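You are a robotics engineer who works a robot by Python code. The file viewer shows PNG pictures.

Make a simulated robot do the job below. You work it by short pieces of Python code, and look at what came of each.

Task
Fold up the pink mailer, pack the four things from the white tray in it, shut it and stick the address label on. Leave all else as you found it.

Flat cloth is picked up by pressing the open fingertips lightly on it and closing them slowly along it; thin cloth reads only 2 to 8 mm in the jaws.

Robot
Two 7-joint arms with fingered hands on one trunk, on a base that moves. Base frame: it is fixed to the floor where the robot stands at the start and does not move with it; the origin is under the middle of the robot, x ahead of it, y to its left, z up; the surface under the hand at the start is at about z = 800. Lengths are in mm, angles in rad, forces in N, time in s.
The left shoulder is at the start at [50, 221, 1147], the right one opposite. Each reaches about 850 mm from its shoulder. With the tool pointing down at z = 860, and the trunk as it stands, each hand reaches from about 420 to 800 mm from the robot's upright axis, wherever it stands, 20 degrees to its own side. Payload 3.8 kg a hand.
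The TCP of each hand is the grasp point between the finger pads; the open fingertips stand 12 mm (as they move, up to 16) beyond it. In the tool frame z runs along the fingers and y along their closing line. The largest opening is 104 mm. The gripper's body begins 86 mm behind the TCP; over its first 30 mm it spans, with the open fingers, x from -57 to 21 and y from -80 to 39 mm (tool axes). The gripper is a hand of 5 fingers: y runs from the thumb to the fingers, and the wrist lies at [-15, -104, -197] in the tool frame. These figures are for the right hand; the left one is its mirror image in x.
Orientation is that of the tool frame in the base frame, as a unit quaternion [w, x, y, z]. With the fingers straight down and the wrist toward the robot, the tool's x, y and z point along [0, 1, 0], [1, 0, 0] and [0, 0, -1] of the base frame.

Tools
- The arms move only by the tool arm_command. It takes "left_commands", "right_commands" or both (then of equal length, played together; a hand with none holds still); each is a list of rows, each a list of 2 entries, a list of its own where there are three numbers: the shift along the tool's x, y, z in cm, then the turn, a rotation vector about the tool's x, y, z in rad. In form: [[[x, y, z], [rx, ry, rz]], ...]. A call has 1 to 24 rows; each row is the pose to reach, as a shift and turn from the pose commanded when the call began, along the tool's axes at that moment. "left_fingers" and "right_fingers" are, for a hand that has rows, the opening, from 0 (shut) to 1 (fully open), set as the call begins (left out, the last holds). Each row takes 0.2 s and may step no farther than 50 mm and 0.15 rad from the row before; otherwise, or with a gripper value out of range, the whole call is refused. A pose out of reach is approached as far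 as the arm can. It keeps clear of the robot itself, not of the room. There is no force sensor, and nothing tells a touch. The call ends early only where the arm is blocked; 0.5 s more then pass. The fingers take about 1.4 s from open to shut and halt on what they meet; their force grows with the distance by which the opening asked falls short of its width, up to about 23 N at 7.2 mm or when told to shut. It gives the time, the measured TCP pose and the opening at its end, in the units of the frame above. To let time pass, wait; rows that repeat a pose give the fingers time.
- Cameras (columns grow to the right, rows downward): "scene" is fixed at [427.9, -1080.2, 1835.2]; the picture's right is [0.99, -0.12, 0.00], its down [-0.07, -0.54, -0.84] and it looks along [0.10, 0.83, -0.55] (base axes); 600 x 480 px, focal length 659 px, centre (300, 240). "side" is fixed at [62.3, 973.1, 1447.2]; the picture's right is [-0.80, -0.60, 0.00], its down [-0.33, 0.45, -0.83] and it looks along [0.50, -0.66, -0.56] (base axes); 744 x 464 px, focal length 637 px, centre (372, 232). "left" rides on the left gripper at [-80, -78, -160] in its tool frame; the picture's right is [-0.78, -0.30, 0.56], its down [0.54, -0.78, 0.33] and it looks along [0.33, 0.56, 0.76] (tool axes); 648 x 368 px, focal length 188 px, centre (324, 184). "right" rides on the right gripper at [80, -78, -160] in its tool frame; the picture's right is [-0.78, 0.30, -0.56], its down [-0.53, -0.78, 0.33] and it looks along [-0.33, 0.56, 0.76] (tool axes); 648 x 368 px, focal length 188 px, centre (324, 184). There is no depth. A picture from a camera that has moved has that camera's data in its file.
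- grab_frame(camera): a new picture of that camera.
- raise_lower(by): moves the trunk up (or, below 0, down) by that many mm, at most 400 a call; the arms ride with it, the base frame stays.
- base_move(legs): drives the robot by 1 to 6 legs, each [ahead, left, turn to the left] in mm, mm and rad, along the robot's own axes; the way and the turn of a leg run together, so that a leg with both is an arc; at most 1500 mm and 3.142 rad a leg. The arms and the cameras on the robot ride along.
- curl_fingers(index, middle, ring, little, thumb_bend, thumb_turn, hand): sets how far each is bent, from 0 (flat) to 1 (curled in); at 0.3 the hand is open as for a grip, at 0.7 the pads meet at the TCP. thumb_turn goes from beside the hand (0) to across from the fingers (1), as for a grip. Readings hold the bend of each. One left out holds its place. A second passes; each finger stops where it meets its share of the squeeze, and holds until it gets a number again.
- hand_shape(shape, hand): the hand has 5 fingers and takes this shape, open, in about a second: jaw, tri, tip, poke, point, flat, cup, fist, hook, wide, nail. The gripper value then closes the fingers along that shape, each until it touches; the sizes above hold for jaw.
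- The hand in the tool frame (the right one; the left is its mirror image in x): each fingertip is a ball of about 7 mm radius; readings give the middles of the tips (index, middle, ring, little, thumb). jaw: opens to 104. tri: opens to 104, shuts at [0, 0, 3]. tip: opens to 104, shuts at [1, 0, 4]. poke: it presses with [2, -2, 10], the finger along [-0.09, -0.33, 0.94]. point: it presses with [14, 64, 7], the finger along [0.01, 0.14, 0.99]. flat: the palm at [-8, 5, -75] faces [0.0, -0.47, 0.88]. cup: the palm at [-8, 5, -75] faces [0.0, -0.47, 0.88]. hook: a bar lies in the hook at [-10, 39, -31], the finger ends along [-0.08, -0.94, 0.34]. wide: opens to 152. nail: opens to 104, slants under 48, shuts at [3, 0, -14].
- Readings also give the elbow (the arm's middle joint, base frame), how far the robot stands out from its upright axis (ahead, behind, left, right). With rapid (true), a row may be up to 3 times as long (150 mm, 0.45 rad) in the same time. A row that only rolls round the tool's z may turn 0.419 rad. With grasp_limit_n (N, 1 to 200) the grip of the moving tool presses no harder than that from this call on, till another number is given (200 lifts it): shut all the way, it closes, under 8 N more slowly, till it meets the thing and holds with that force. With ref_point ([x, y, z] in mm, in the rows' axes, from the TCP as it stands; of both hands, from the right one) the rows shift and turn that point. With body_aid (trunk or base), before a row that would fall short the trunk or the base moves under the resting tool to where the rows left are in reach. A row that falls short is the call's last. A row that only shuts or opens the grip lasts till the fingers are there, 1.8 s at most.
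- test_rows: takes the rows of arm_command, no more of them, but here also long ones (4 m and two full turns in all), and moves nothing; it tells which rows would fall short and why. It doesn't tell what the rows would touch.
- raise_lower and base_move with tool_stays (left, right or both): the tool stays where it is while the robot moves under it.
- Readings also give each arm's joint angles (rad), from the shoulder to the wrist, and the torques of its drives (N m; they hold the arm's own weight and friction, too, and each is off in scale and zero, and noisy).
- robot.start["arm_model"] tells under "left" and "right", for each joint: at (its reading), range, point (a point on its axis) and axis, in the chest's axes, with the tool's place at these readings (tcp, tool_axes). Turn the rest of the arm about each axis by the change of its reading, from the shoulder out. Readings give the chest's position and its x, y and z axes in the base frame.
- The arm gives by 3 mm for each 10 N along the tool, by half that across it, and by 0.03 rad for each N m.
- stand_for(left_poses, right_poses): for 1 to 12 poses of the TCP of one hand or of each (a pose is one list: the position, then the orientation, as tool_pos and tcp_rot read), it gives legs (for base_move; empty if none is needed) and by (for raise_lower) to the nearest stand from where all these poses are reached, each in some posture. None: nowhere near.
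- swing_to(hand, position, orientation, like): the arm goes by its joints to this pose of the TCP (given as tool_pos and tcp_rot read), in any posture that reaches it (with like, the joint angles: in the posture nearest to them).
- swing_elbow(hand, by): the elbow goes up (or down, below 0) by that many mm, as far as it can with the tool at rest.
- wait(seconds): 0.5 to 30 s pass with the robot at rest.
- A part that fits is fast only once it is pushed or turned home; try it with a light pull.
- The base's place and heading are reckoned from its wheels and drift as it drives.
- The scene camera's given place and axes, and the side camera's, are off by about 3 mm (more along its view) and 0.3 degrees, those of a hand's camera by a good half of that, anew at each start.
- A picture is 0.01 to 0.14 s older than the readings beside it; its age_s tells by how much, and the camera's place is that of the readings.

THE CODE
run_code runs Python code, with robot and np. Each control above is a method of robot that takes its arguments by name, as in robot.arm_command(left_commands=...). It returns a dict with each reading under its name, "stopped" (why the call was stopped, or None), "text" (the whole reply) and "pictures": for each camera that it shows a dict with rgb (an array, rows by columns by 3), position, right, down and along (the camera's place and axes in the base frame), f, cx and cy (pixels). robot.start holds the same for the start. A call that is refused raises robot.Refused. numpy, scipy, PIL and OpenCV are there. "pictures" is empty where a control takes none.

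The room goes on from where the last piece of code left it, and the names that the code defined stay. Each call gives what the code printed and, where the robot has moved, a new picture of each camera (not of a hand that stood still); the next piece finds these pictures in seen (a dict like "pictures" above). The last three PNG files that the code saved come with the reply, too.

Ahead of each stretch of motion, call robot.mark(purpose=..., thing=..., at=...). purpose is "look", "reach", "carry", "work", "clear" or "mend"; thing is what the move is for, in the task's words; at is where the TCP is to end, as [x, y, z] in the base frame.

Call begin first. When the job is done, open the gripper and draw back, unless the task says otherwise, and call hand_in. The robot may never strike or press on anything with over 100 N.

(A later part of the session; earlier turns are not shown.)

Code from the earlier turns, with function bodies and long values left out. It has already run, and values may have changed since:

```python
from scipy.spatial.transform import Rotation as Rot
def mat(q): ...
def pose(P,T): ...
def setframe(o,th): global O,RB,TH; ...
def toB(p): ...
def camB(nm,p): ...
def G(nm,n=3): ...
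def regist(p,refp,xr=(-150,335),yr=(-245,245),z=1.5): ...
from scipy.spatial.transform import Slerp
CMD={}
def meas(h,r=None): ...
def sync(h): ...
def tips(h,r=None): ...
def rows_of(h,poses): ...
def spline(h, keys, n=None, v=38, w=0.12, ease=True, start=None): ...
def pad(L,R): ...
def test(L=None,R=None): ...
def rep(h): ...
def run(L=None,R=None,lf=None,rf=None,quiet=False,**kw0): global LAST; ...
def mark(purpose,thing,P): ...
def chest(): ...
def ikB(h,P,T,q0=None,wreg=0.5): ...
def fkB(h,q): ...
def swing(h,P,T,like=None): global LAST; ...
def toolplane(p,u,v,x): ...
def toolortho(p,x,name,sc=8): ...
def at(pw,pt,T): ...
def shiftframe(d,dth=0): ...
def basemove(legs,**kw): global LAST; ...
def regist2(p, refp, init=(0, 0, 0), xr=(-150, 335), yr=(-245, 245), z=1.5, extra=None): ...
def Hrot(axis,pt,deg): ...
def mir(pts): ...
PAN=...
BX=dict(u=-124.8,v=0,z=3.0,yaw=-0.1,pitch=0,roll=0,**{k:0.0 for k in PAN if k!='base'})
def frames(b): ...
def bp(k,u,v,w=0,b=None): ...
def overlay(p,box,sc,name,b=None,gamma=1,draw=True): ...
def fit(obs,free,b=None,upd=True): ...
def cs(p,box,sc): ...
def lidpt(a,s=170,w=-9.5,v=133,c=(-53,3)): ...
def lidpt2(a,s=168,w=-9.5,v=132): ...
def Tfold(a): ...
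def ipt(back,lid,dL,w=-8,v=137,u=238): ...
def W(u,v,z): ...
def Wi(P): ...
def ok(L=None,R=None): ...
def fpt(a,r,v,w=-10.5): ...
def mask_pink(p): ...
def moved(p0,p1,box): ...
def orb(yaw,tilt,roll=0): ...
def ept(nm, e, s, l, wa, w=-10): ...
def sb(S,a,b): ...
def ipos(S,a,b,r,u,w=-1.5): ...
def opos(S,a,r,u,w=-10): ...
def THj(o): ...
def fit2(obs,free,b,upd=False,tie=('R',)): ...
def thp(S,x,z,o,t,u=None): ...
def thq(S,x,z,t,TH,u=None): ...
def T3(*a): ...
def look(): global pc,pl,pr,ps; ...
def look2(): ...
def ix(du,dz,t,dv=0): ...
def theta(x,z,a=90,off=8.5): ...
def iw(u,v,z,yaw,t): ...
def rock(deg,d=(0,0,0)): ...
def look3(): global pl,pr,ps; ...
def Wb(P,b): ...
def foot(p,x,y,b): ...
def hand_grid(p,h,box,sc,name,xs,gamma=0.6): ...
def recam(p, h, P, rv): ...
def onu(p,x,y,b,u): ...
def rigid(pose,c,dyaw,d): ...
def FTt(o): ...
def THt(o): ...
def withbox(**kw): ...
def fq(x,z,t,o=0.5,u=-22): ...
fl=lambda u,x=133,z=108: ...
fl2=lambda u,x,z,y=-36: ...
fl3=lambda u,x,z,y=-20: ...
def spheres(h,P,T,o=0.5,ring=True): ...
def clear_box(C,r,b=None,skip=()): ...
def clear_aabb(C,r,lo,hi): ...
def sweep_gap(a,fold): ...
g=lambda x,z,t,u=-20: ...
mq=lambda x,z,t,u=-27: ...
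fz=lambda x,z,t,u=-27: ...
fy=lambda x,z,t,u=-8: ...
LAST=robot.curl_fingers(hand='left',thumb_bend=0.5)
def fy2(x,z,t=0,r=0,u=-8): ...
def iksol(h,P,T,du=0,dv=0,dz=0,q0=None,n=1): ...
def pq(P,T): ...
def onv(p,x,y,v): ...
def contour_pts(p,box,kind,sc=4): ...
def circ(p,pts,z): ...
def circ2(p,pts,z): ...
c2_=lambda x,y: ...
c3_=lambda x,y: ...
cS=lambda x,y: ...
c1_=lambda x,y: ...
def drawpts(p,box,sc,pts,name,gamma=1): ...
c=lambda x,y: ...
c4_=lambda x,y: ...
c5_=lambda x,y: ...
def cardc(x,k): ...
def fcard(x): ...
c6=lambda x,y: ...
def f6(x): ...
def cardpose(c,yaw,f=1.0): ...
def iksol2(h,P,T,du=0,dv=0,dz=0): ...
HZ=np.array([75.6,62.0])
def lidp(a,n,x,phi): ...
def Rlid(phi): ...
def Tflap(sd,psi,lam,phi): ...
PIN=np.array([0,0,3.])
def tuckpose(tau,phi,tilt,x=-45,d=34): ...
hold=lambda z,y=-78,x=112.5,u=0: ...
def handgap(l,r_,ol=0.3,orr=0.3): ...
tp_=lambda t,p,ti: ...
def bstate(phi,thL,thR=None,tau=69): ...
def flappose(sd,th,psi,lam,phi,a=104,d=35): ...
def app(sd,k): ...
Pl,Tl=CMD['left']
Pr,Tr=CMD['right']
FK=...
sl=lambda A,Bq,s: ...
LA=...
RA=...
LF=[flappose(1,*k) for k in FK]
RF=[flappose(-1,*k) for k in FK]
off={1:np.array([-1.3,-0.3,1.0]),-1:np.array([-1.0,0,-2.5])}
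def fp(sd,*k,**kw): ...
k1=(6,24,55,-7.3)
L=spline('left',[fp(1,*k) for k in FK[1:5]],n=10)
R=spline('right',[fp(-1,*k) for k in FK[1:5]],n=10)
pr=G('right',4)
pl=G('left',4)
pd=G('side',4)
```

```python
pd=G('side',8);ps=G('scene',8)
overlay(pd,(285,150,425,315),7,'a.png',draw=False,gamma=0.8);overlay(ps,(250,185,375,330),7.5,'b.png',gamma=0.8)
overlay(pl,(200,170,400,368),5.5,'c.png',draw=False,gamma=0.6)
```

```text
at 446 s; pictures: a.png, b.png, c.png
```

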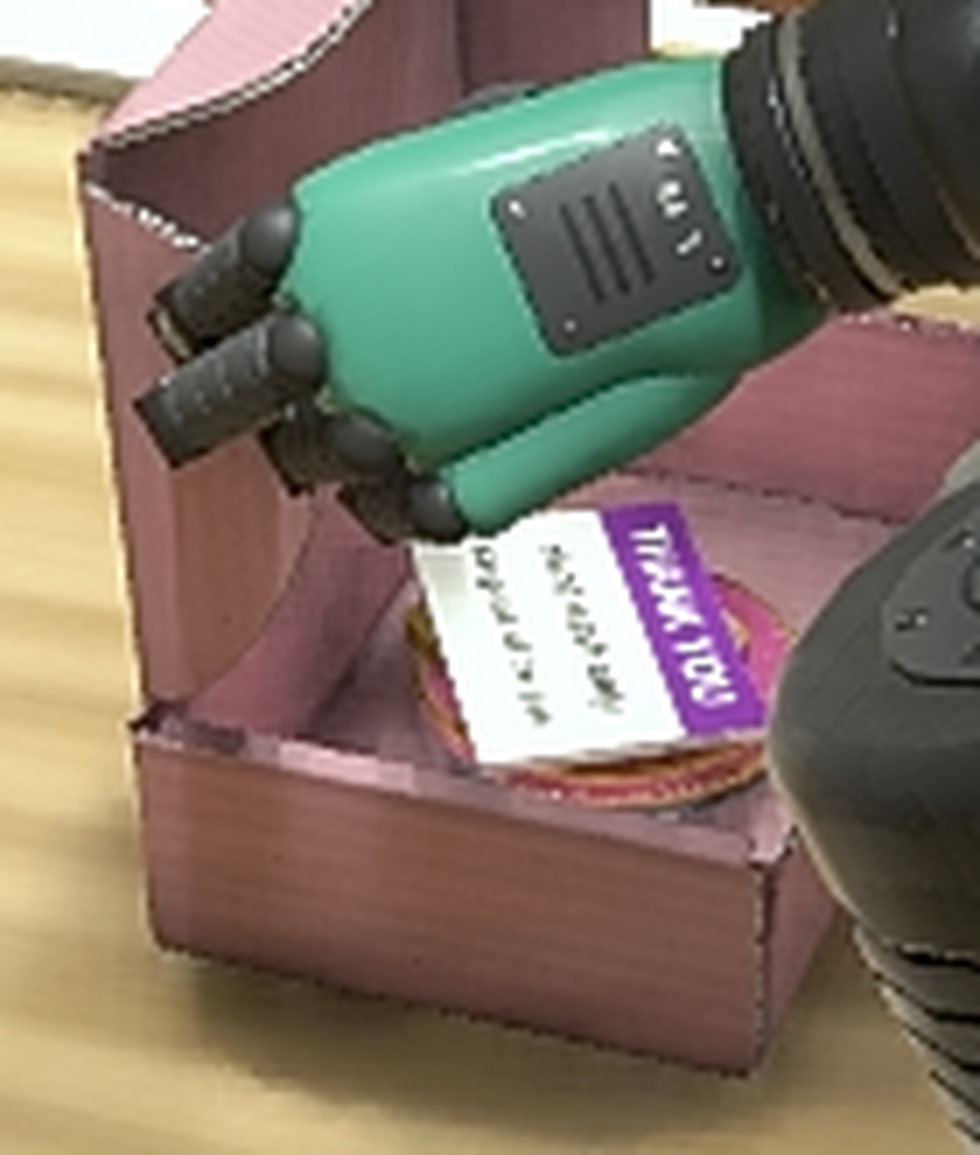

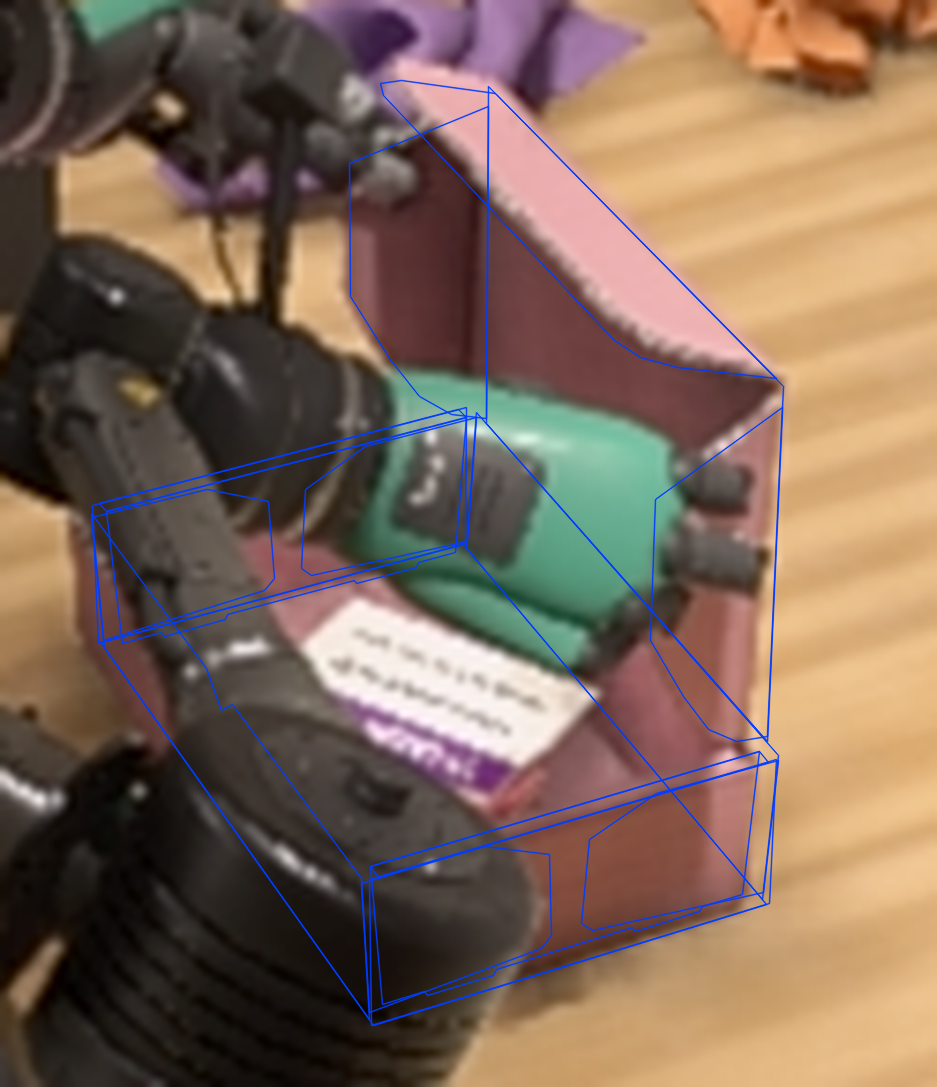

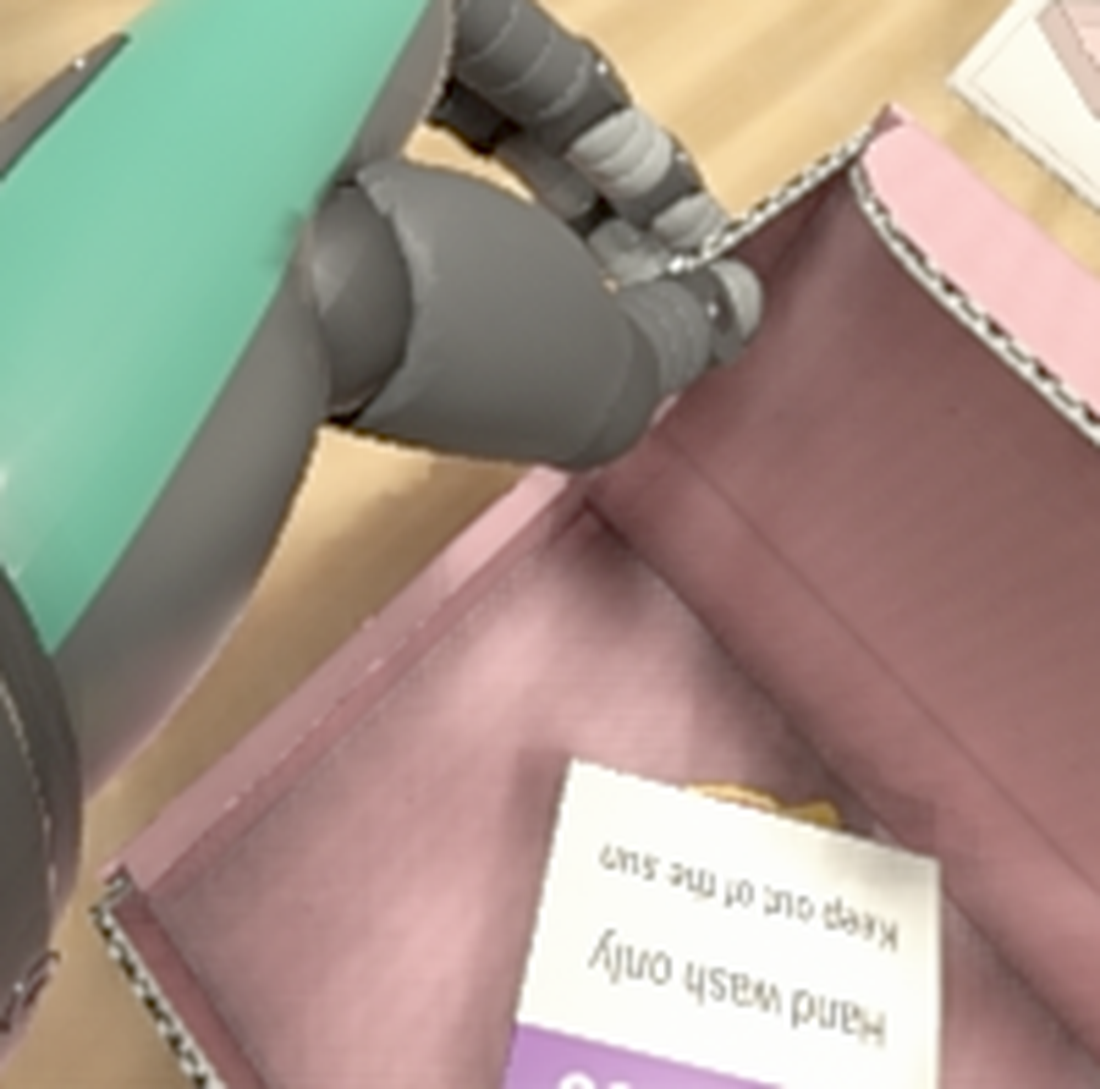

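```python
cd=cs(pd,(285,150),7);cl=cs(pl,(200,170),5.5);cl2=cs(pl,(168,100),2.6);cr2=cs(pr,(0,100),2.6);cS_=cs(ps,(250,185),7.5)
obs=[cd(155,947,'base',72,116),cd(748,1076,'base',-72,116),cd(132,728,'oL',73,176),cd(757,868,'oL',-73,176),cd(82,158,'lid',270,105),
 cl(100,908,'front',-131,113),cl(892,107,'lid',270,105),cl(672,266,'dL',247,155),cr2(1103,622,'front',-131,-113),cr2(726,236,'lid',270,-105),cr2(843,305,'dR',247,-155),
 cS_(752,905,'base',72,-116),cS_(760,760,'oR',73,-176),cS_(785,380,'lid',270,-105),cS_(73,520,'oL',-73,176)]
b1=fit2(obs,['u','v','yaw','lid','dL','dR'],BX,tie=())
b2=fit2(obs,['u','v','yaw','lid','dL','dR','z','pitch'],BX,tie=())
```

```text
{'u': -3.5, 'v': 3.3, 'yaw': 0.2, 'lid': 0.3, 'dL': 81.3, 'dR': 74.4} res [0.6, -1.3, 0.5, -0.7, 1.2, -0.0, 0.6, -1.3, -0.6, 0.0, 0.7, -0.8, 1.2, -1.6, -1.6, 1.3, -0.3, 0.1, -1.0, -0.8, 0.2, 0.1, -1.0, 0.2, -0.8, 0.2, -0.4, 0.4, 0.0, -2.1]
{'u': -2.7, 'v': 3.1, 'yaw': 0.2, 'lid': -0.8, 'dL': 80.9, 'dR': 74.5, 'z': 1.0, 'pitch': 0.8} res [0.3, -1.0, 0.0, 0.5, 1.3, 0.4, 0.6, 0.2, -0.8, 0.5, 1.1, -0.3, 1.2, -1.1, -1.5, 1.2, -0.4, -0.0, -0.7, -0.7, 0.2, 0.1, -0.7, 0.4, -0.8, 0.6, -0.1, 0.7, 0.1, -1.0]
at 446 s; pictures: none, as the robot has not moved
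```

```python
BX.update(b1); phi0=BX['lid']-3.5
PA={}
for h,sd,th in (('left',1,BX['dL']),('right',-1,BX['dR'])):
    P,T=meas(h); q=Wi(P+T@PIN); s_,c_2=np.sin(np.radians(phi0)),np.cos(np.radians(phi0))
    du_,dz2=q[0]-HZ[0],q[2]-HZ[1]; a_=-du_*s_+dz2*c_2; n_=-du_*c_2-dz2*s_; x_=abs(q[1])-105
    d_=np.hypot(n_,x_); th_=np.degrees(np.arctan2(n_,x_)); PA[sd]=dict(a=a_,d=d_,dth=th_-th,e=CMD[h][0]-P); print(h,np.round([a_,d_,th_,th],1),np.round(PA[sd]['e'],1))
def fq_(sd,th,psi,lam,phi,press=3):
    A=PA[sd]; P,T=flappose(sd,th+A['dth'],psi,lam,phi,a=A['a'],d=A['d'])
    rad=lidp(A['a'],A['d'],0,phi)-lidp(0,0,0,phi); rad/=np.linalg.norm(rad)
    return (P+A['e']+[0,-sd*1.5,0]-press*rad,T)
KS=[(89,61,53,-2),(95,62,51,3),(95,62,47,13)]
L=spline('left',[fq_(1,*k) for k in KS],n=7);R=spline('right',[fq_(-1,*k) for k in KS],n=7)
print(np.round(L[-1][0]-CMD['left'][0],1),np.round(R[-1][0]-CMD['right'][0],1),handgap(L[-1],R[-1],0,0))
KS2=[(95,61,41,26),(95,60,34,42)]
if ok(L+[fq_(1,*k) for k in KS2],R+[fq_(-1,*k) for k in KS2]):
    run(L,R)
    BX.update(bstate(13,95))
    pr=G('right',4);pl=G('left',4);pd=G('side',6)
    overlay(pr,(168,140,480,368),4,'a.png',gamma=0.7);overlay(pl,(168,140,480,368),4,'b.png',gamma=0.7);overlay(pd,(285,100,445,315),5,'c.png',gamma=0.8)
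```

```text
left [104.2  34.7  81.7  81.3] [-1.8 -4.4 -0.9]
right [103.   35.6  75.8  74.4] [ 0.   3.6 -3.2]
[-27.3 -10.  -15. ] [-27.6  14.4 -15.1] 63
EXTRA ["left joints allow a turn about the tool's z of: [3.142, -1.92]", "right joints allow a turn about the tool's z of: [1.92, -3.142]"]
left P [ 14.1 108.8 155.4] err [2.  8.5 1.6] rot [-0.003 -0.006  0.029] w 1.1 elbow [-252.  403.  269.]
   q [0.885, 0.78, -1.522, 2.243, -0.349, -1.744, 2.824] tau [8.91, -5.33, 2.34, 8.07, -0.75, 2.75, -0.41]
   tips tool [[-9.1, 9.8, 4.7], [10.5, 5.8, 2.4], [25.1, -4.4, -66.1], [36.5, -6.7, -70.5], [-4.3, -4.9, 2.5]]
   index [ 25.9 113.3 161.8] thumb [ 15.8 102.3 157.3]
right P [  16.4 -100.6  155.1] err [ 2.4 -7.   4.9] rot [-0.001 -0.012 -0.026] w 0.7 elbow [-249. -397.  257.]
   q [0.845, 0.747, -1.485, 2.225, -0.38, -1.744, 2.789] tau [9.06, -5.0, 3.74, 7.24, 0.02, 2.71, -0.33]
   tips tool [[9.4, 10.3, 4.5], [-11.4, 1.7, 1.6], [-24.9, -5.4, -65.5], [-37.1, -6.5, -70.0], [4.8, -7.6, 1.6]]
   index [  28.4 -105.4  162. ] thumb [ 16.4 -91.8 157.5]
at 448 s; pictures: scene, right, left, side, a.png, b.png, c.png
```

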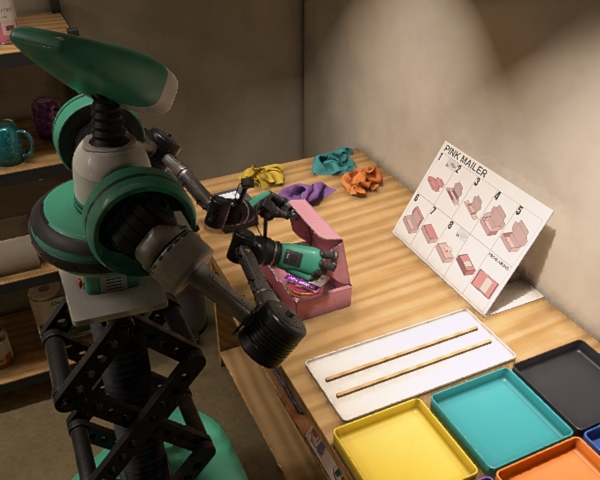

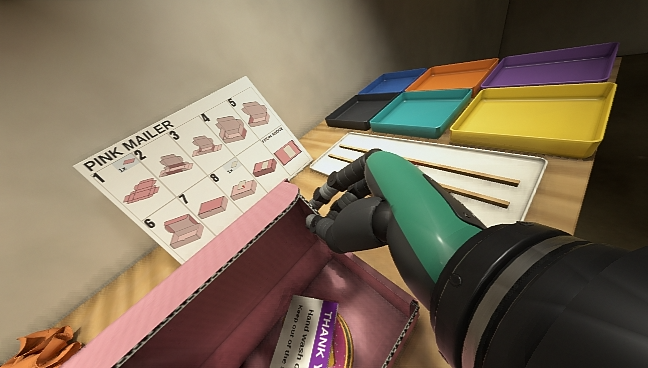

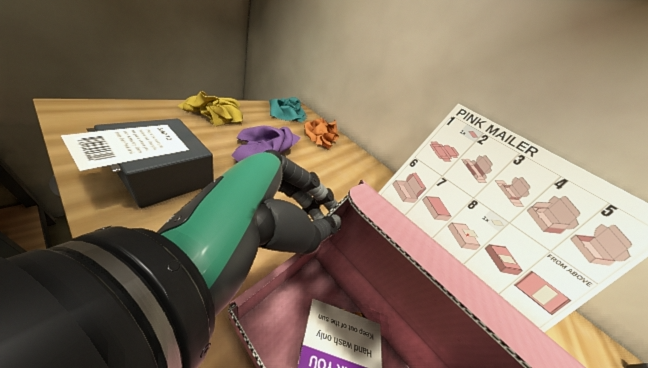

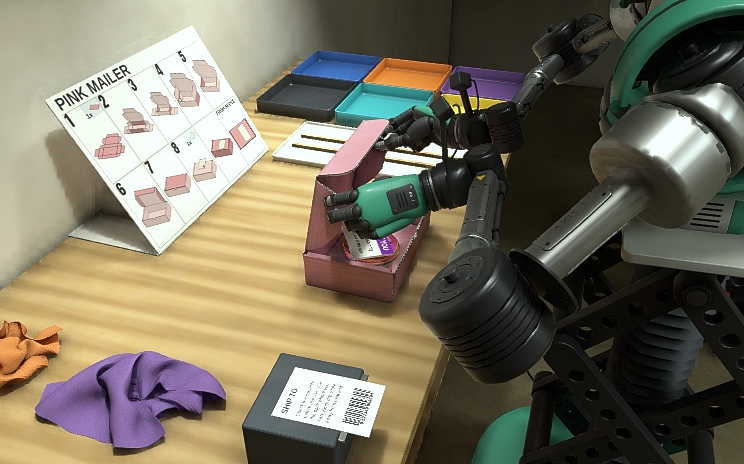

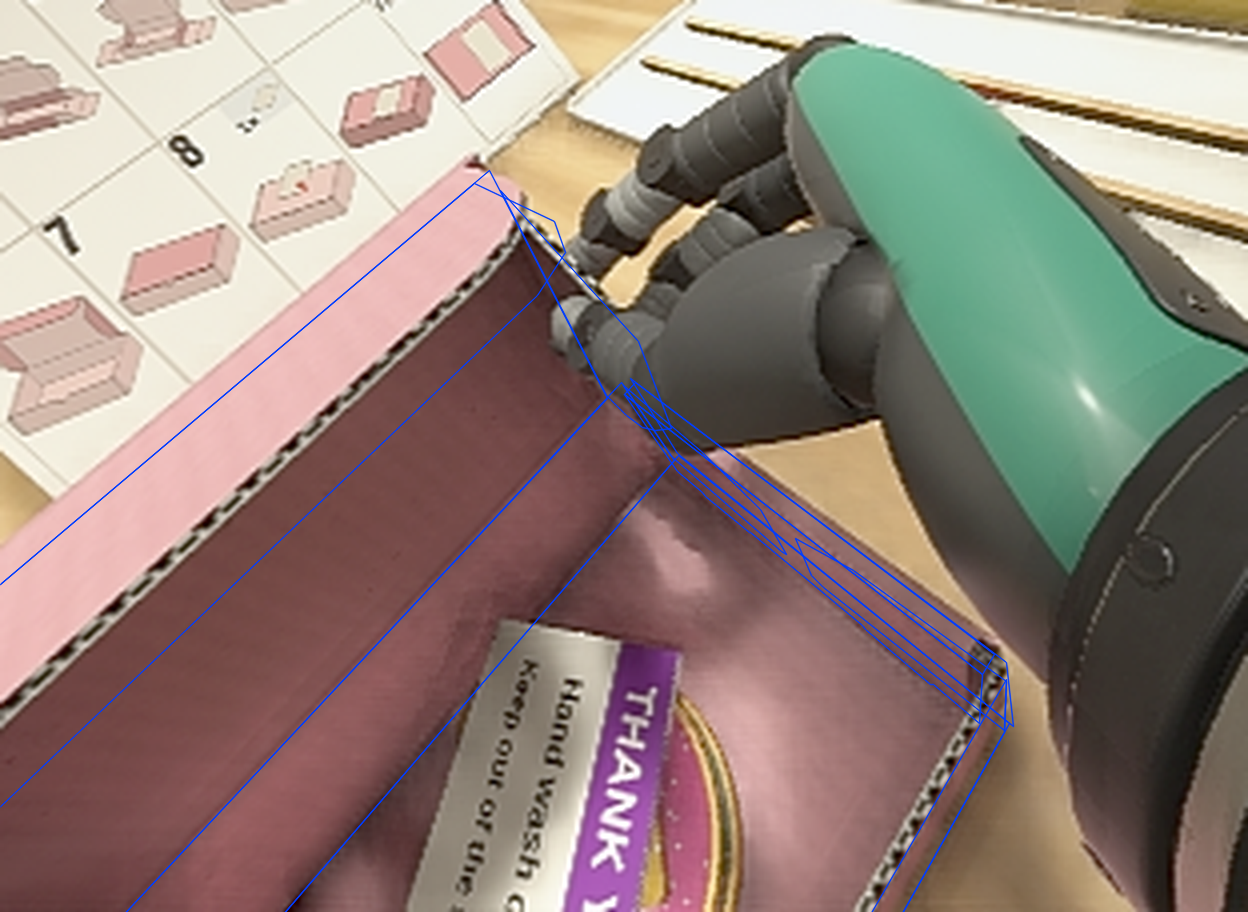

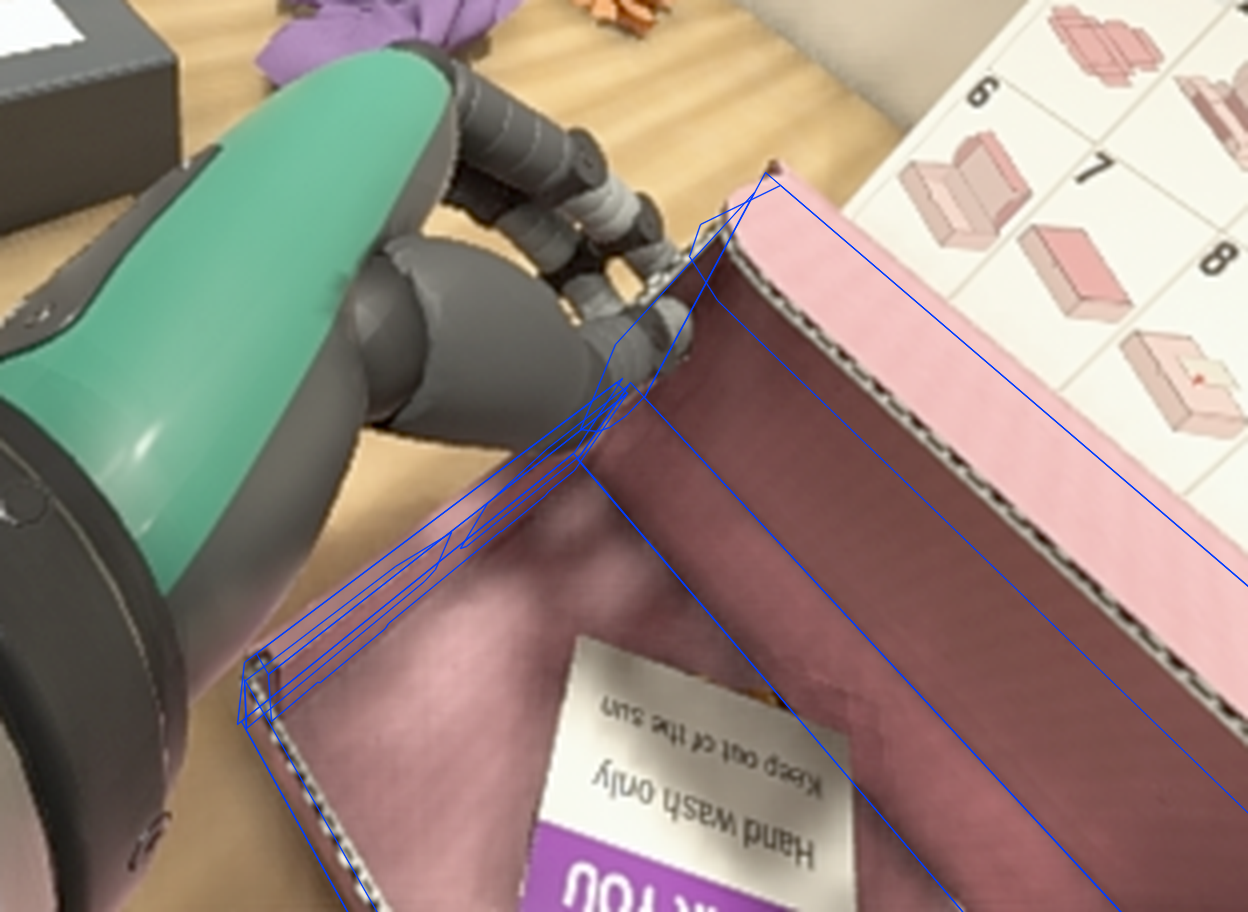

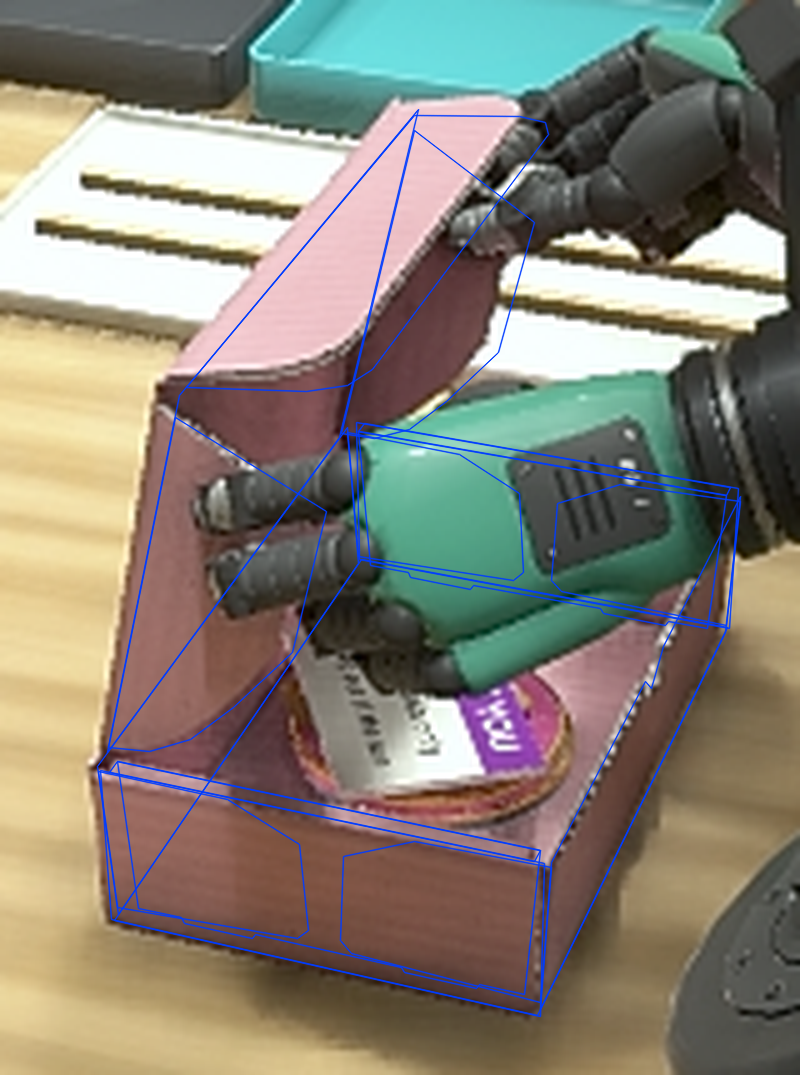

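```python
cd=cs(pd,(285,100),5);cl=cs(pl,(168,140),4);cr=cs(pr,(168,140),4)
overlay(pl,(300,170,380,260),12,'a.png',draw=False,gamma=0.6);overlay(pr,(268,170,348,260),12,'b.png',draw=False,gamma=0.6)
obs=[cd(110,922,'base',72,116),cd(540,1016,'base',-72,116),cd(94,768,'oL',73,176),cd(157,385,'lid',270,105),cd(393,100,'lid',270,-105),
 cl(248,678,'front',-131,113),cl(773,162,'lid',270,105),cr(1000,672,'front',-131,-113),cr(477,158,'lid',270,-105)]
b1=fit2(obs,['u','v','yaw','lid'],BX,tie=())
for h in ('left','right'): print(h,[np.round(Wb(t,b1),1) for t in tips(h)[[0,1,4]]])
```

```text
{'u': -2.2, 'v': 3.3, 'yaw': 0.5, 'lid': 14.3} res [0.3, -0.4, -1.0, -0.5, 0.8, 0.4, 0.6, 0.7, 1.2, 0.8, -0.2, 0.1, 1.3, -0.2, -0.2, -0.1, -1.1, 0.5]
left [array([ 29.1, 109.8, 161.8]), array([ 17.2, 113. , 145.8]), array([ 18.9,  98.9, 157.3])]
right [array([  29.7, -109. ,  162. ]), array([  15. , -108.6,  144.7]), array([ 17.8, -95.2, 157.5])]
at 448 s; pictures: a.png, b.png
```

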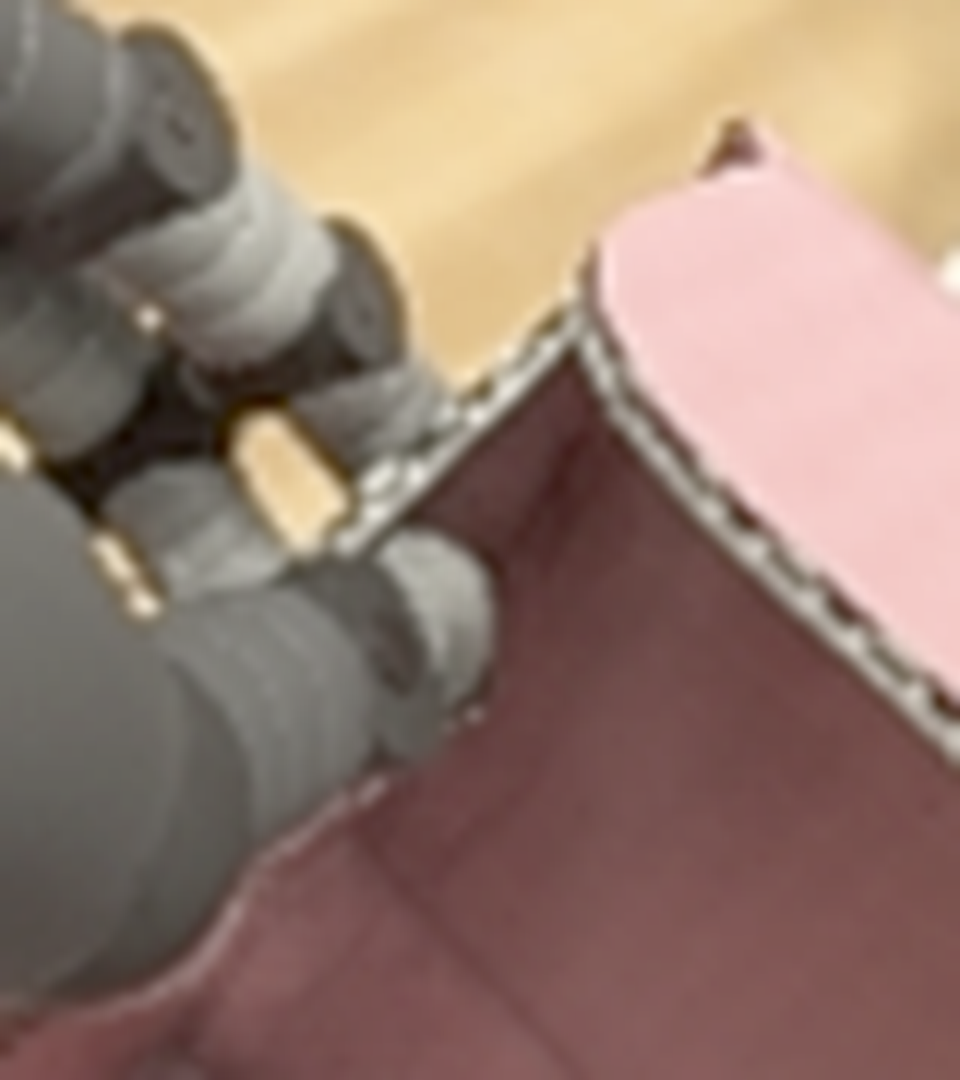

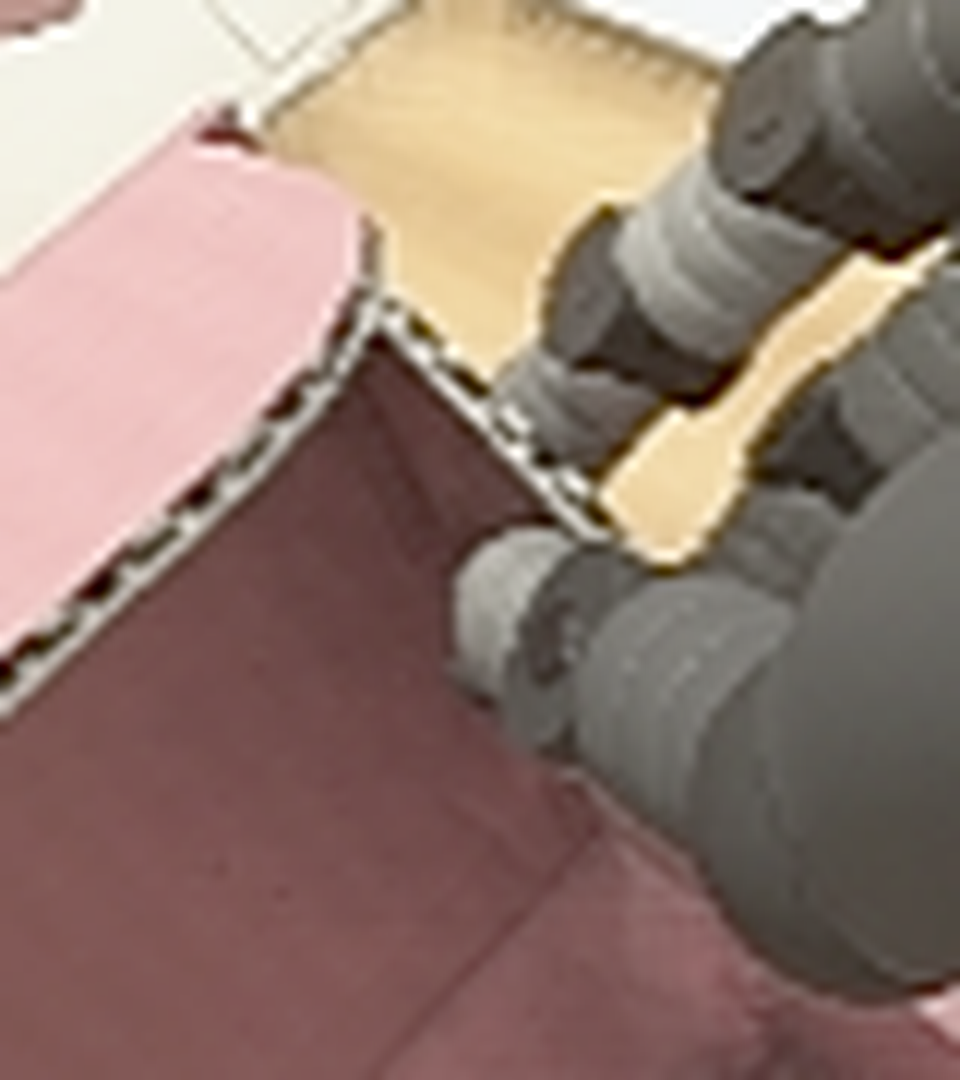

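```python
BX.update(u=-2.6,v=3.3,yaw=0.4)
KS2=[(95,61,41,26),(95,60,33,45)]
L=spline('left',[fq_(1,k[0]+1.5,*k[1:]) for k in KS2],n=9);R=spline('right',[fq_(-1,*k) for k in KS2],n=9)
print(handgap(L[-1],R[-1],0,0))
mark('work','lid of the mailer',L[-1][0])
if ok(L,R):
    run(L,R)
    BX.update(bstate(43,92))
    pr=G('right',4);pl=G('left',4);pd=G('side',6);ps=G('scene',6)
    overlay(ps,(240,195,380,335),7,'a.png',gamma=0.8);overlay(pl,(168,140,480,368),4,'b.png',gamma=0.7);overlay(pd,(285,110,455,315),5,'c.png',gamma=0.8)
```

```text
28
EXTRA ["left joints allow a turn about the tool's z of: [2.793, -1.745]", "right joints allow a turn about the tool's z of: [1.745, -2.793]"]
left P [-26.4 104.9 113.6] err [1.3 5.9 3.8] rot [-0.016 -0.007  0.021] w 1.0 elbow [-309.  377.  201.]
   q [0.504, 0.674, -1.501, 2.005, -1.056, -1.744, 2.894] tau [6.31, -3.99, 0.9, 6.96, -1.1, 2.3, -0.41]
   tips tool [[-7.6, 12.4, 5.3], [10.1, 6.1, 3.5], [25.1, -4.4, -66.1], [36.5, -6.7, -70.5], [-1.2, -5.8, 1.6]]
   index [-16.3 111.4 123.4] thumb [-26.6  98.9 112.3]
right P [ -23.1 -100.8  107.4] err [ 1.  -7.2  1.4] rot [ 0.005 -0.006 -0.022] w 0.7 elbow [-312. -376.  196.]
   q [0.475, 0.654, -1.47, 1.981, -1.079, -1.71, 2.878] tau [8.34, -4.64, 1.34, 8.38, -1.57, 2.56, -0.15]
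   tips tool [[12.6, 13.1, 5.9], [-12.8, 0.3, 1.1], [-24.9, -5.4, -65.5], [-37.1, -6.5, -70.0], [8.3, -4.8, 1.4]]
   index [ -11.6 -105.5  121.9] thumb [-22.4 -92.8 112.8]
at 451 s; pictures: scene, right, left, side, a.png, b.png, c.png
```

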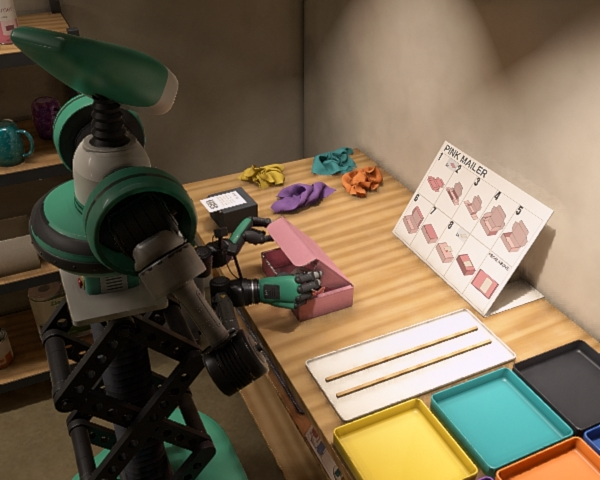

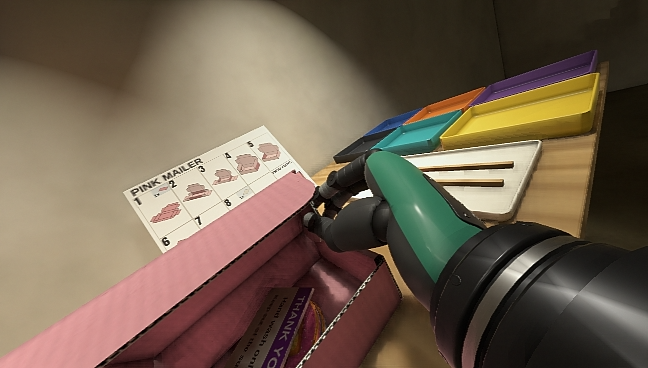

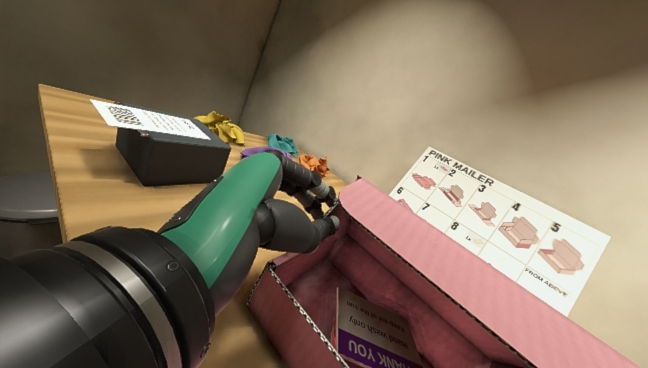

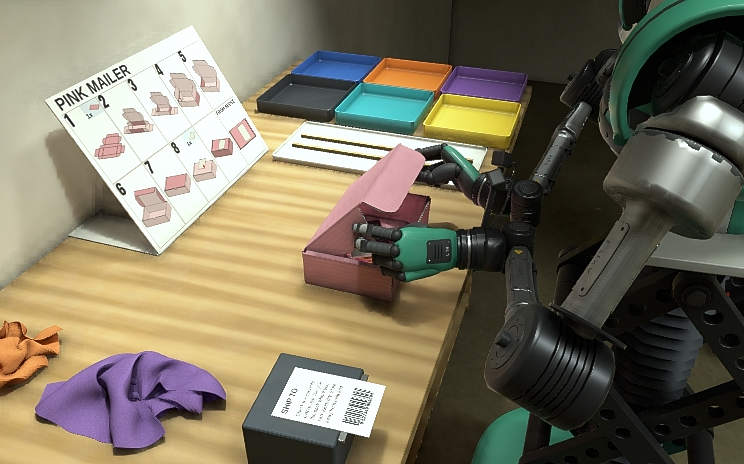

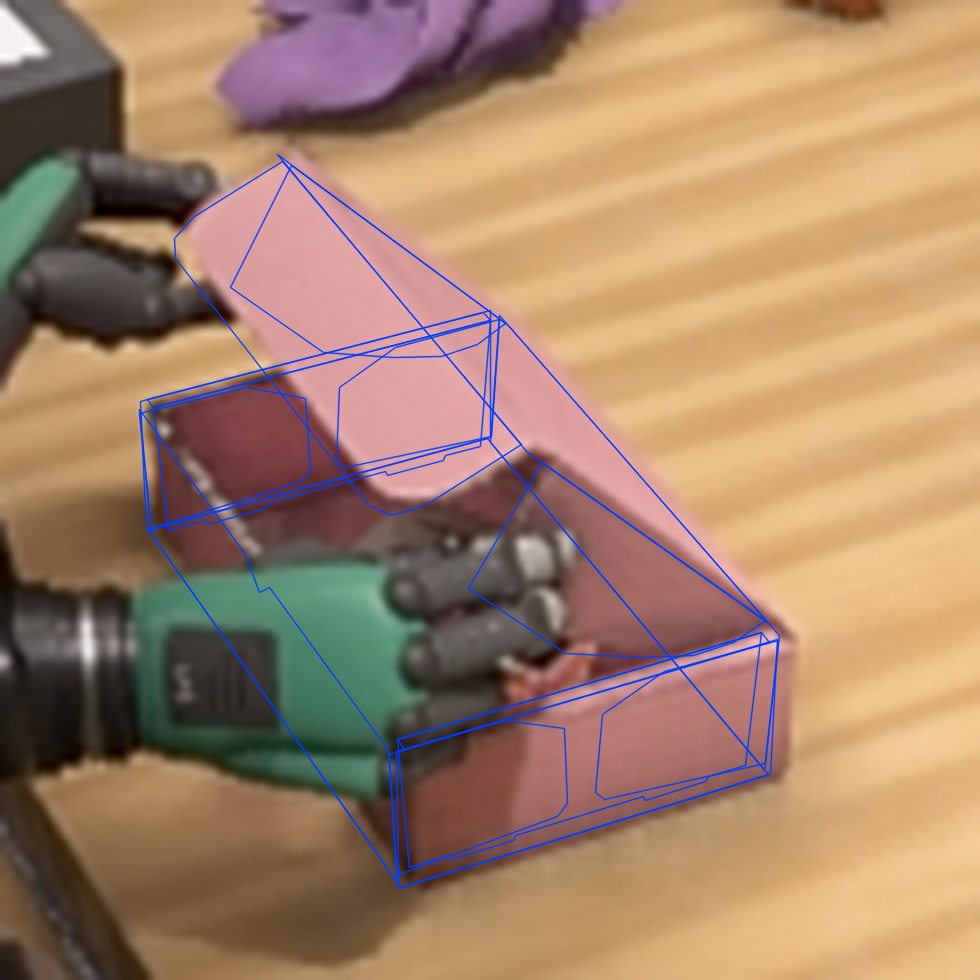

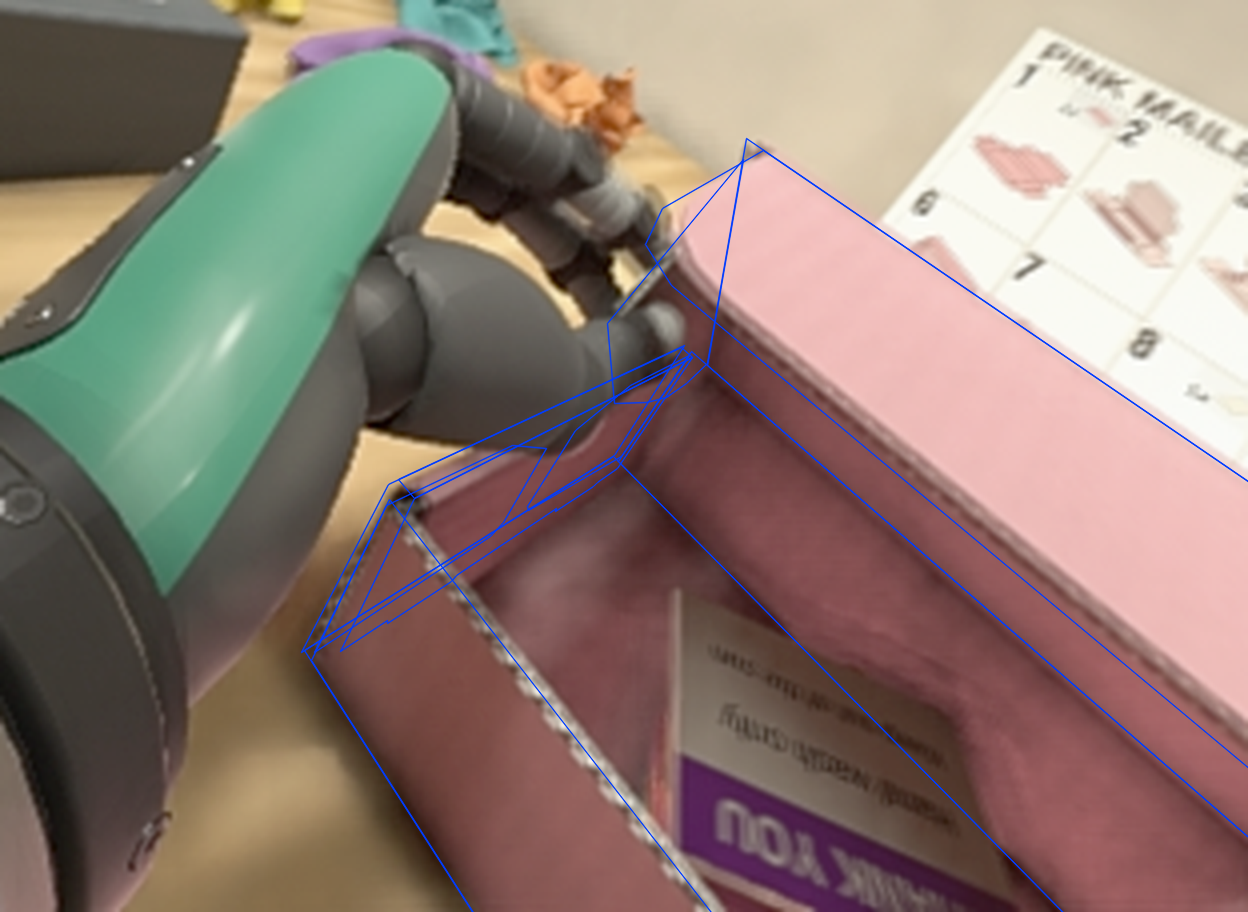

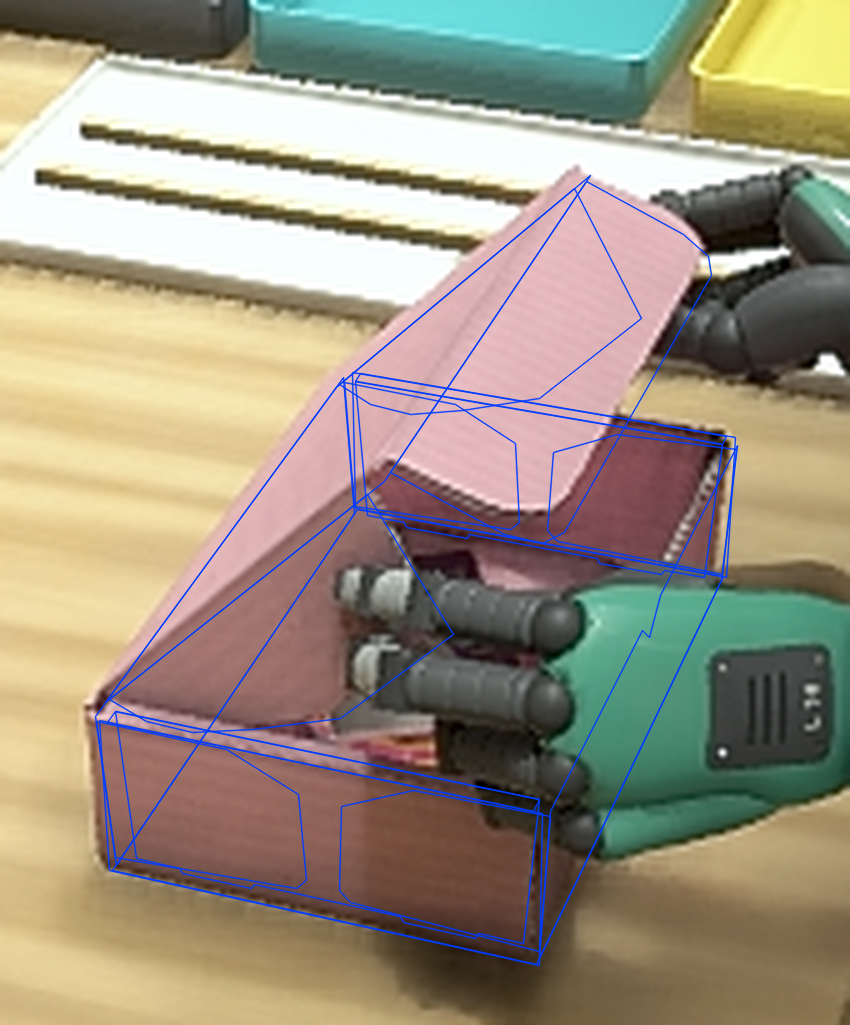

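```python
cd=cs(pd,(285,110),5);cl=cs(pl,(168,140),4);cS_=cs(ps,(240,195),7)
obs=[cd(103,868,'base',72,116),cd(87,708,'oL',73,176),cd(388,462,'lid',270,105),cd(577,168,'lid',270,-105),cd(548,510,'tuck',323,85),
 cl(400,500,'front',-131,113),cl(312,655,'base',-72,116),cl(752,145,'lid',270,105),cS_(783,775,'base',72,-116),cS_(795,643,'oR',73,-176),cS_(410,888,'base',-72,-116),cS_(535,448,'lid',270,-105),cS_(293,150,'lid',270,105)]
b1=fit2(obs,['u','v','yaw','lid','tuck'],BX,tie=()); BX.update(b1)
overlay(pr,(240,150,420,330),6,'a.png',draw=False,gamma=0.5);overlay(ps,(295,255,365,315),14,'b.png',draw=False,gamma=0.7)
phi1=BX['lid']-3.5; bq=bstate(phi1,88,tau=BX['tuck'])
def relkeys(h,sd):
    P,T=CMD[h]; Rz=lambda a:Rot.from_euler('z',-sd*a,degrees=True).as_matrix()
    return [(P+[0,sd*7,2],T),(P+[-20,sd*8,3],Rz(5)@T),(P+[-38,sd*22,6],Rz(14)@T),(P+[-42,sd*65,14],Rz(25)@T)]
for h,sd in (('left',1),('right',-1)):
    print(h,[(round(c[0]),c[1],c[2]) for k in relkeys(h,sd) for c in [clear_box(*spheres(h,*k,0.15),bq)]])
# closing grip in the lid frame
def closepose(phi,tau,d=29,af=88,x=15,s=None,gap=0):
    t=np.radians(tau); th=np.array([139+d*np.cos(t)+(8.5+gap)*np.sin(t),d*np.sin(t)-(8.5+gap)*np.cos(t)])
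    t2=np.radians(103); th2=np.array([139+d*np.cos(t2)+8.5*np.sin(t2),d*np.sin(t2)-8.5*np.cos(t2)])
    v=np.array([af,-8.5])-th2; s_=np.linalg.norm(v); o=(s_-15)/104
    el=np.degrees(np.arctan2(-v[1],-v[0]))-(90-phi)
    return at(lidp(th[0],th[1],x,phi),THt(o),orb(0,el)),o,el
for phi,tau in [(41,68),(45,85),(50,103),(60,103),(68,103),(74,103)]:
    (P,T),o,el=closepose(phi,tau); b=bstate(phi,88,tau=tau); C,rr=spheres('right',P,T,o)
    q,e,m=iksol2('right',P,T)
    print(phi,tau,np.round(P),round(o,2),round(el),'ik',round(e),round(m,2),'others',[(round(c[0]),c[1],c[2]) for c in [clear_box(np.delete(C,[0,1,15],0),np.delete(rr,[0,1,15]),b)]],'thumb',np.round(Wi(C[15])),'finger',round(clear_box(C[:2],rr[:2],b)[0]),'tip',np.round(Wi((frames(b)['tuck']@[323,0,0,1])[:3])))
```

```text
{'u': 0.4, 'v': 1.6, 'yaw': 0.7, 'lid': 46.0, 'tuck': 65.2} res [0.9, -0.3, 1.3, 1.7, -2.5, 2.3, 0.4, 0.2, 2.4, 1.0, 0.5, 0.6, 1.2, -0.9, 1.8, -1.3, -0.6, -0.2, -1.1, -0.6, 0.4, -0.1, 0.9, 0.2, -0.9, 0.4]
left [(-2, 'dL', 0), (-2, 'dL', 0), (18, 'dL', 0), (50, 'dL', 15)]
right [(-5, 'dR', 0), (-6, 'dR', 0), (13, 'dR', 0), (47, 'dR', 15)]
41 68 [-13.  16. 161.] 0.48 -13 ik 0 0.56 others [(19, 'tuck', 13)] thumb [-46.  15. 166.] finger 5 tip [-66.   0. 150.]
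45 85 [-17.  16. 146.] 0.48 -9 ik 0 0.56 others [(17, 'lid', 0)] thumb [-50.  15. 148.] finger 0 tip [-63.   0. 126.]
50 103 [-18.  16. 130.] 0.48 -4 ik 0 0.54 others [(13, 'tuck', 13)] thumb [-52.  15. 129.] finger -2 tip [-55.   0. 104.]
60 103 [-28.  16. 112.] 0.48 6 ik 0 0.44 others [(13, 'tuck', 13)] thumb [-61.  15. 106.] finger -2 tip [-60.   0.  81.]
68 103 [-34.  16.  97.] 0.48 14 ik 0 0.41 others [(13, 'tuck', 13)] thumb [-66.  15.  87.] finger -2 tip [-62.  -0.  62.]
74 103 [-38.  16.  86.] 0.48 20 ik 0 0.42 others [(13, 'tuck', 13)] thumb [-68.  15.  72.] finger -2 tip [-61.   0.  47.]
at 451 s; pictures: a.png, b.png
```

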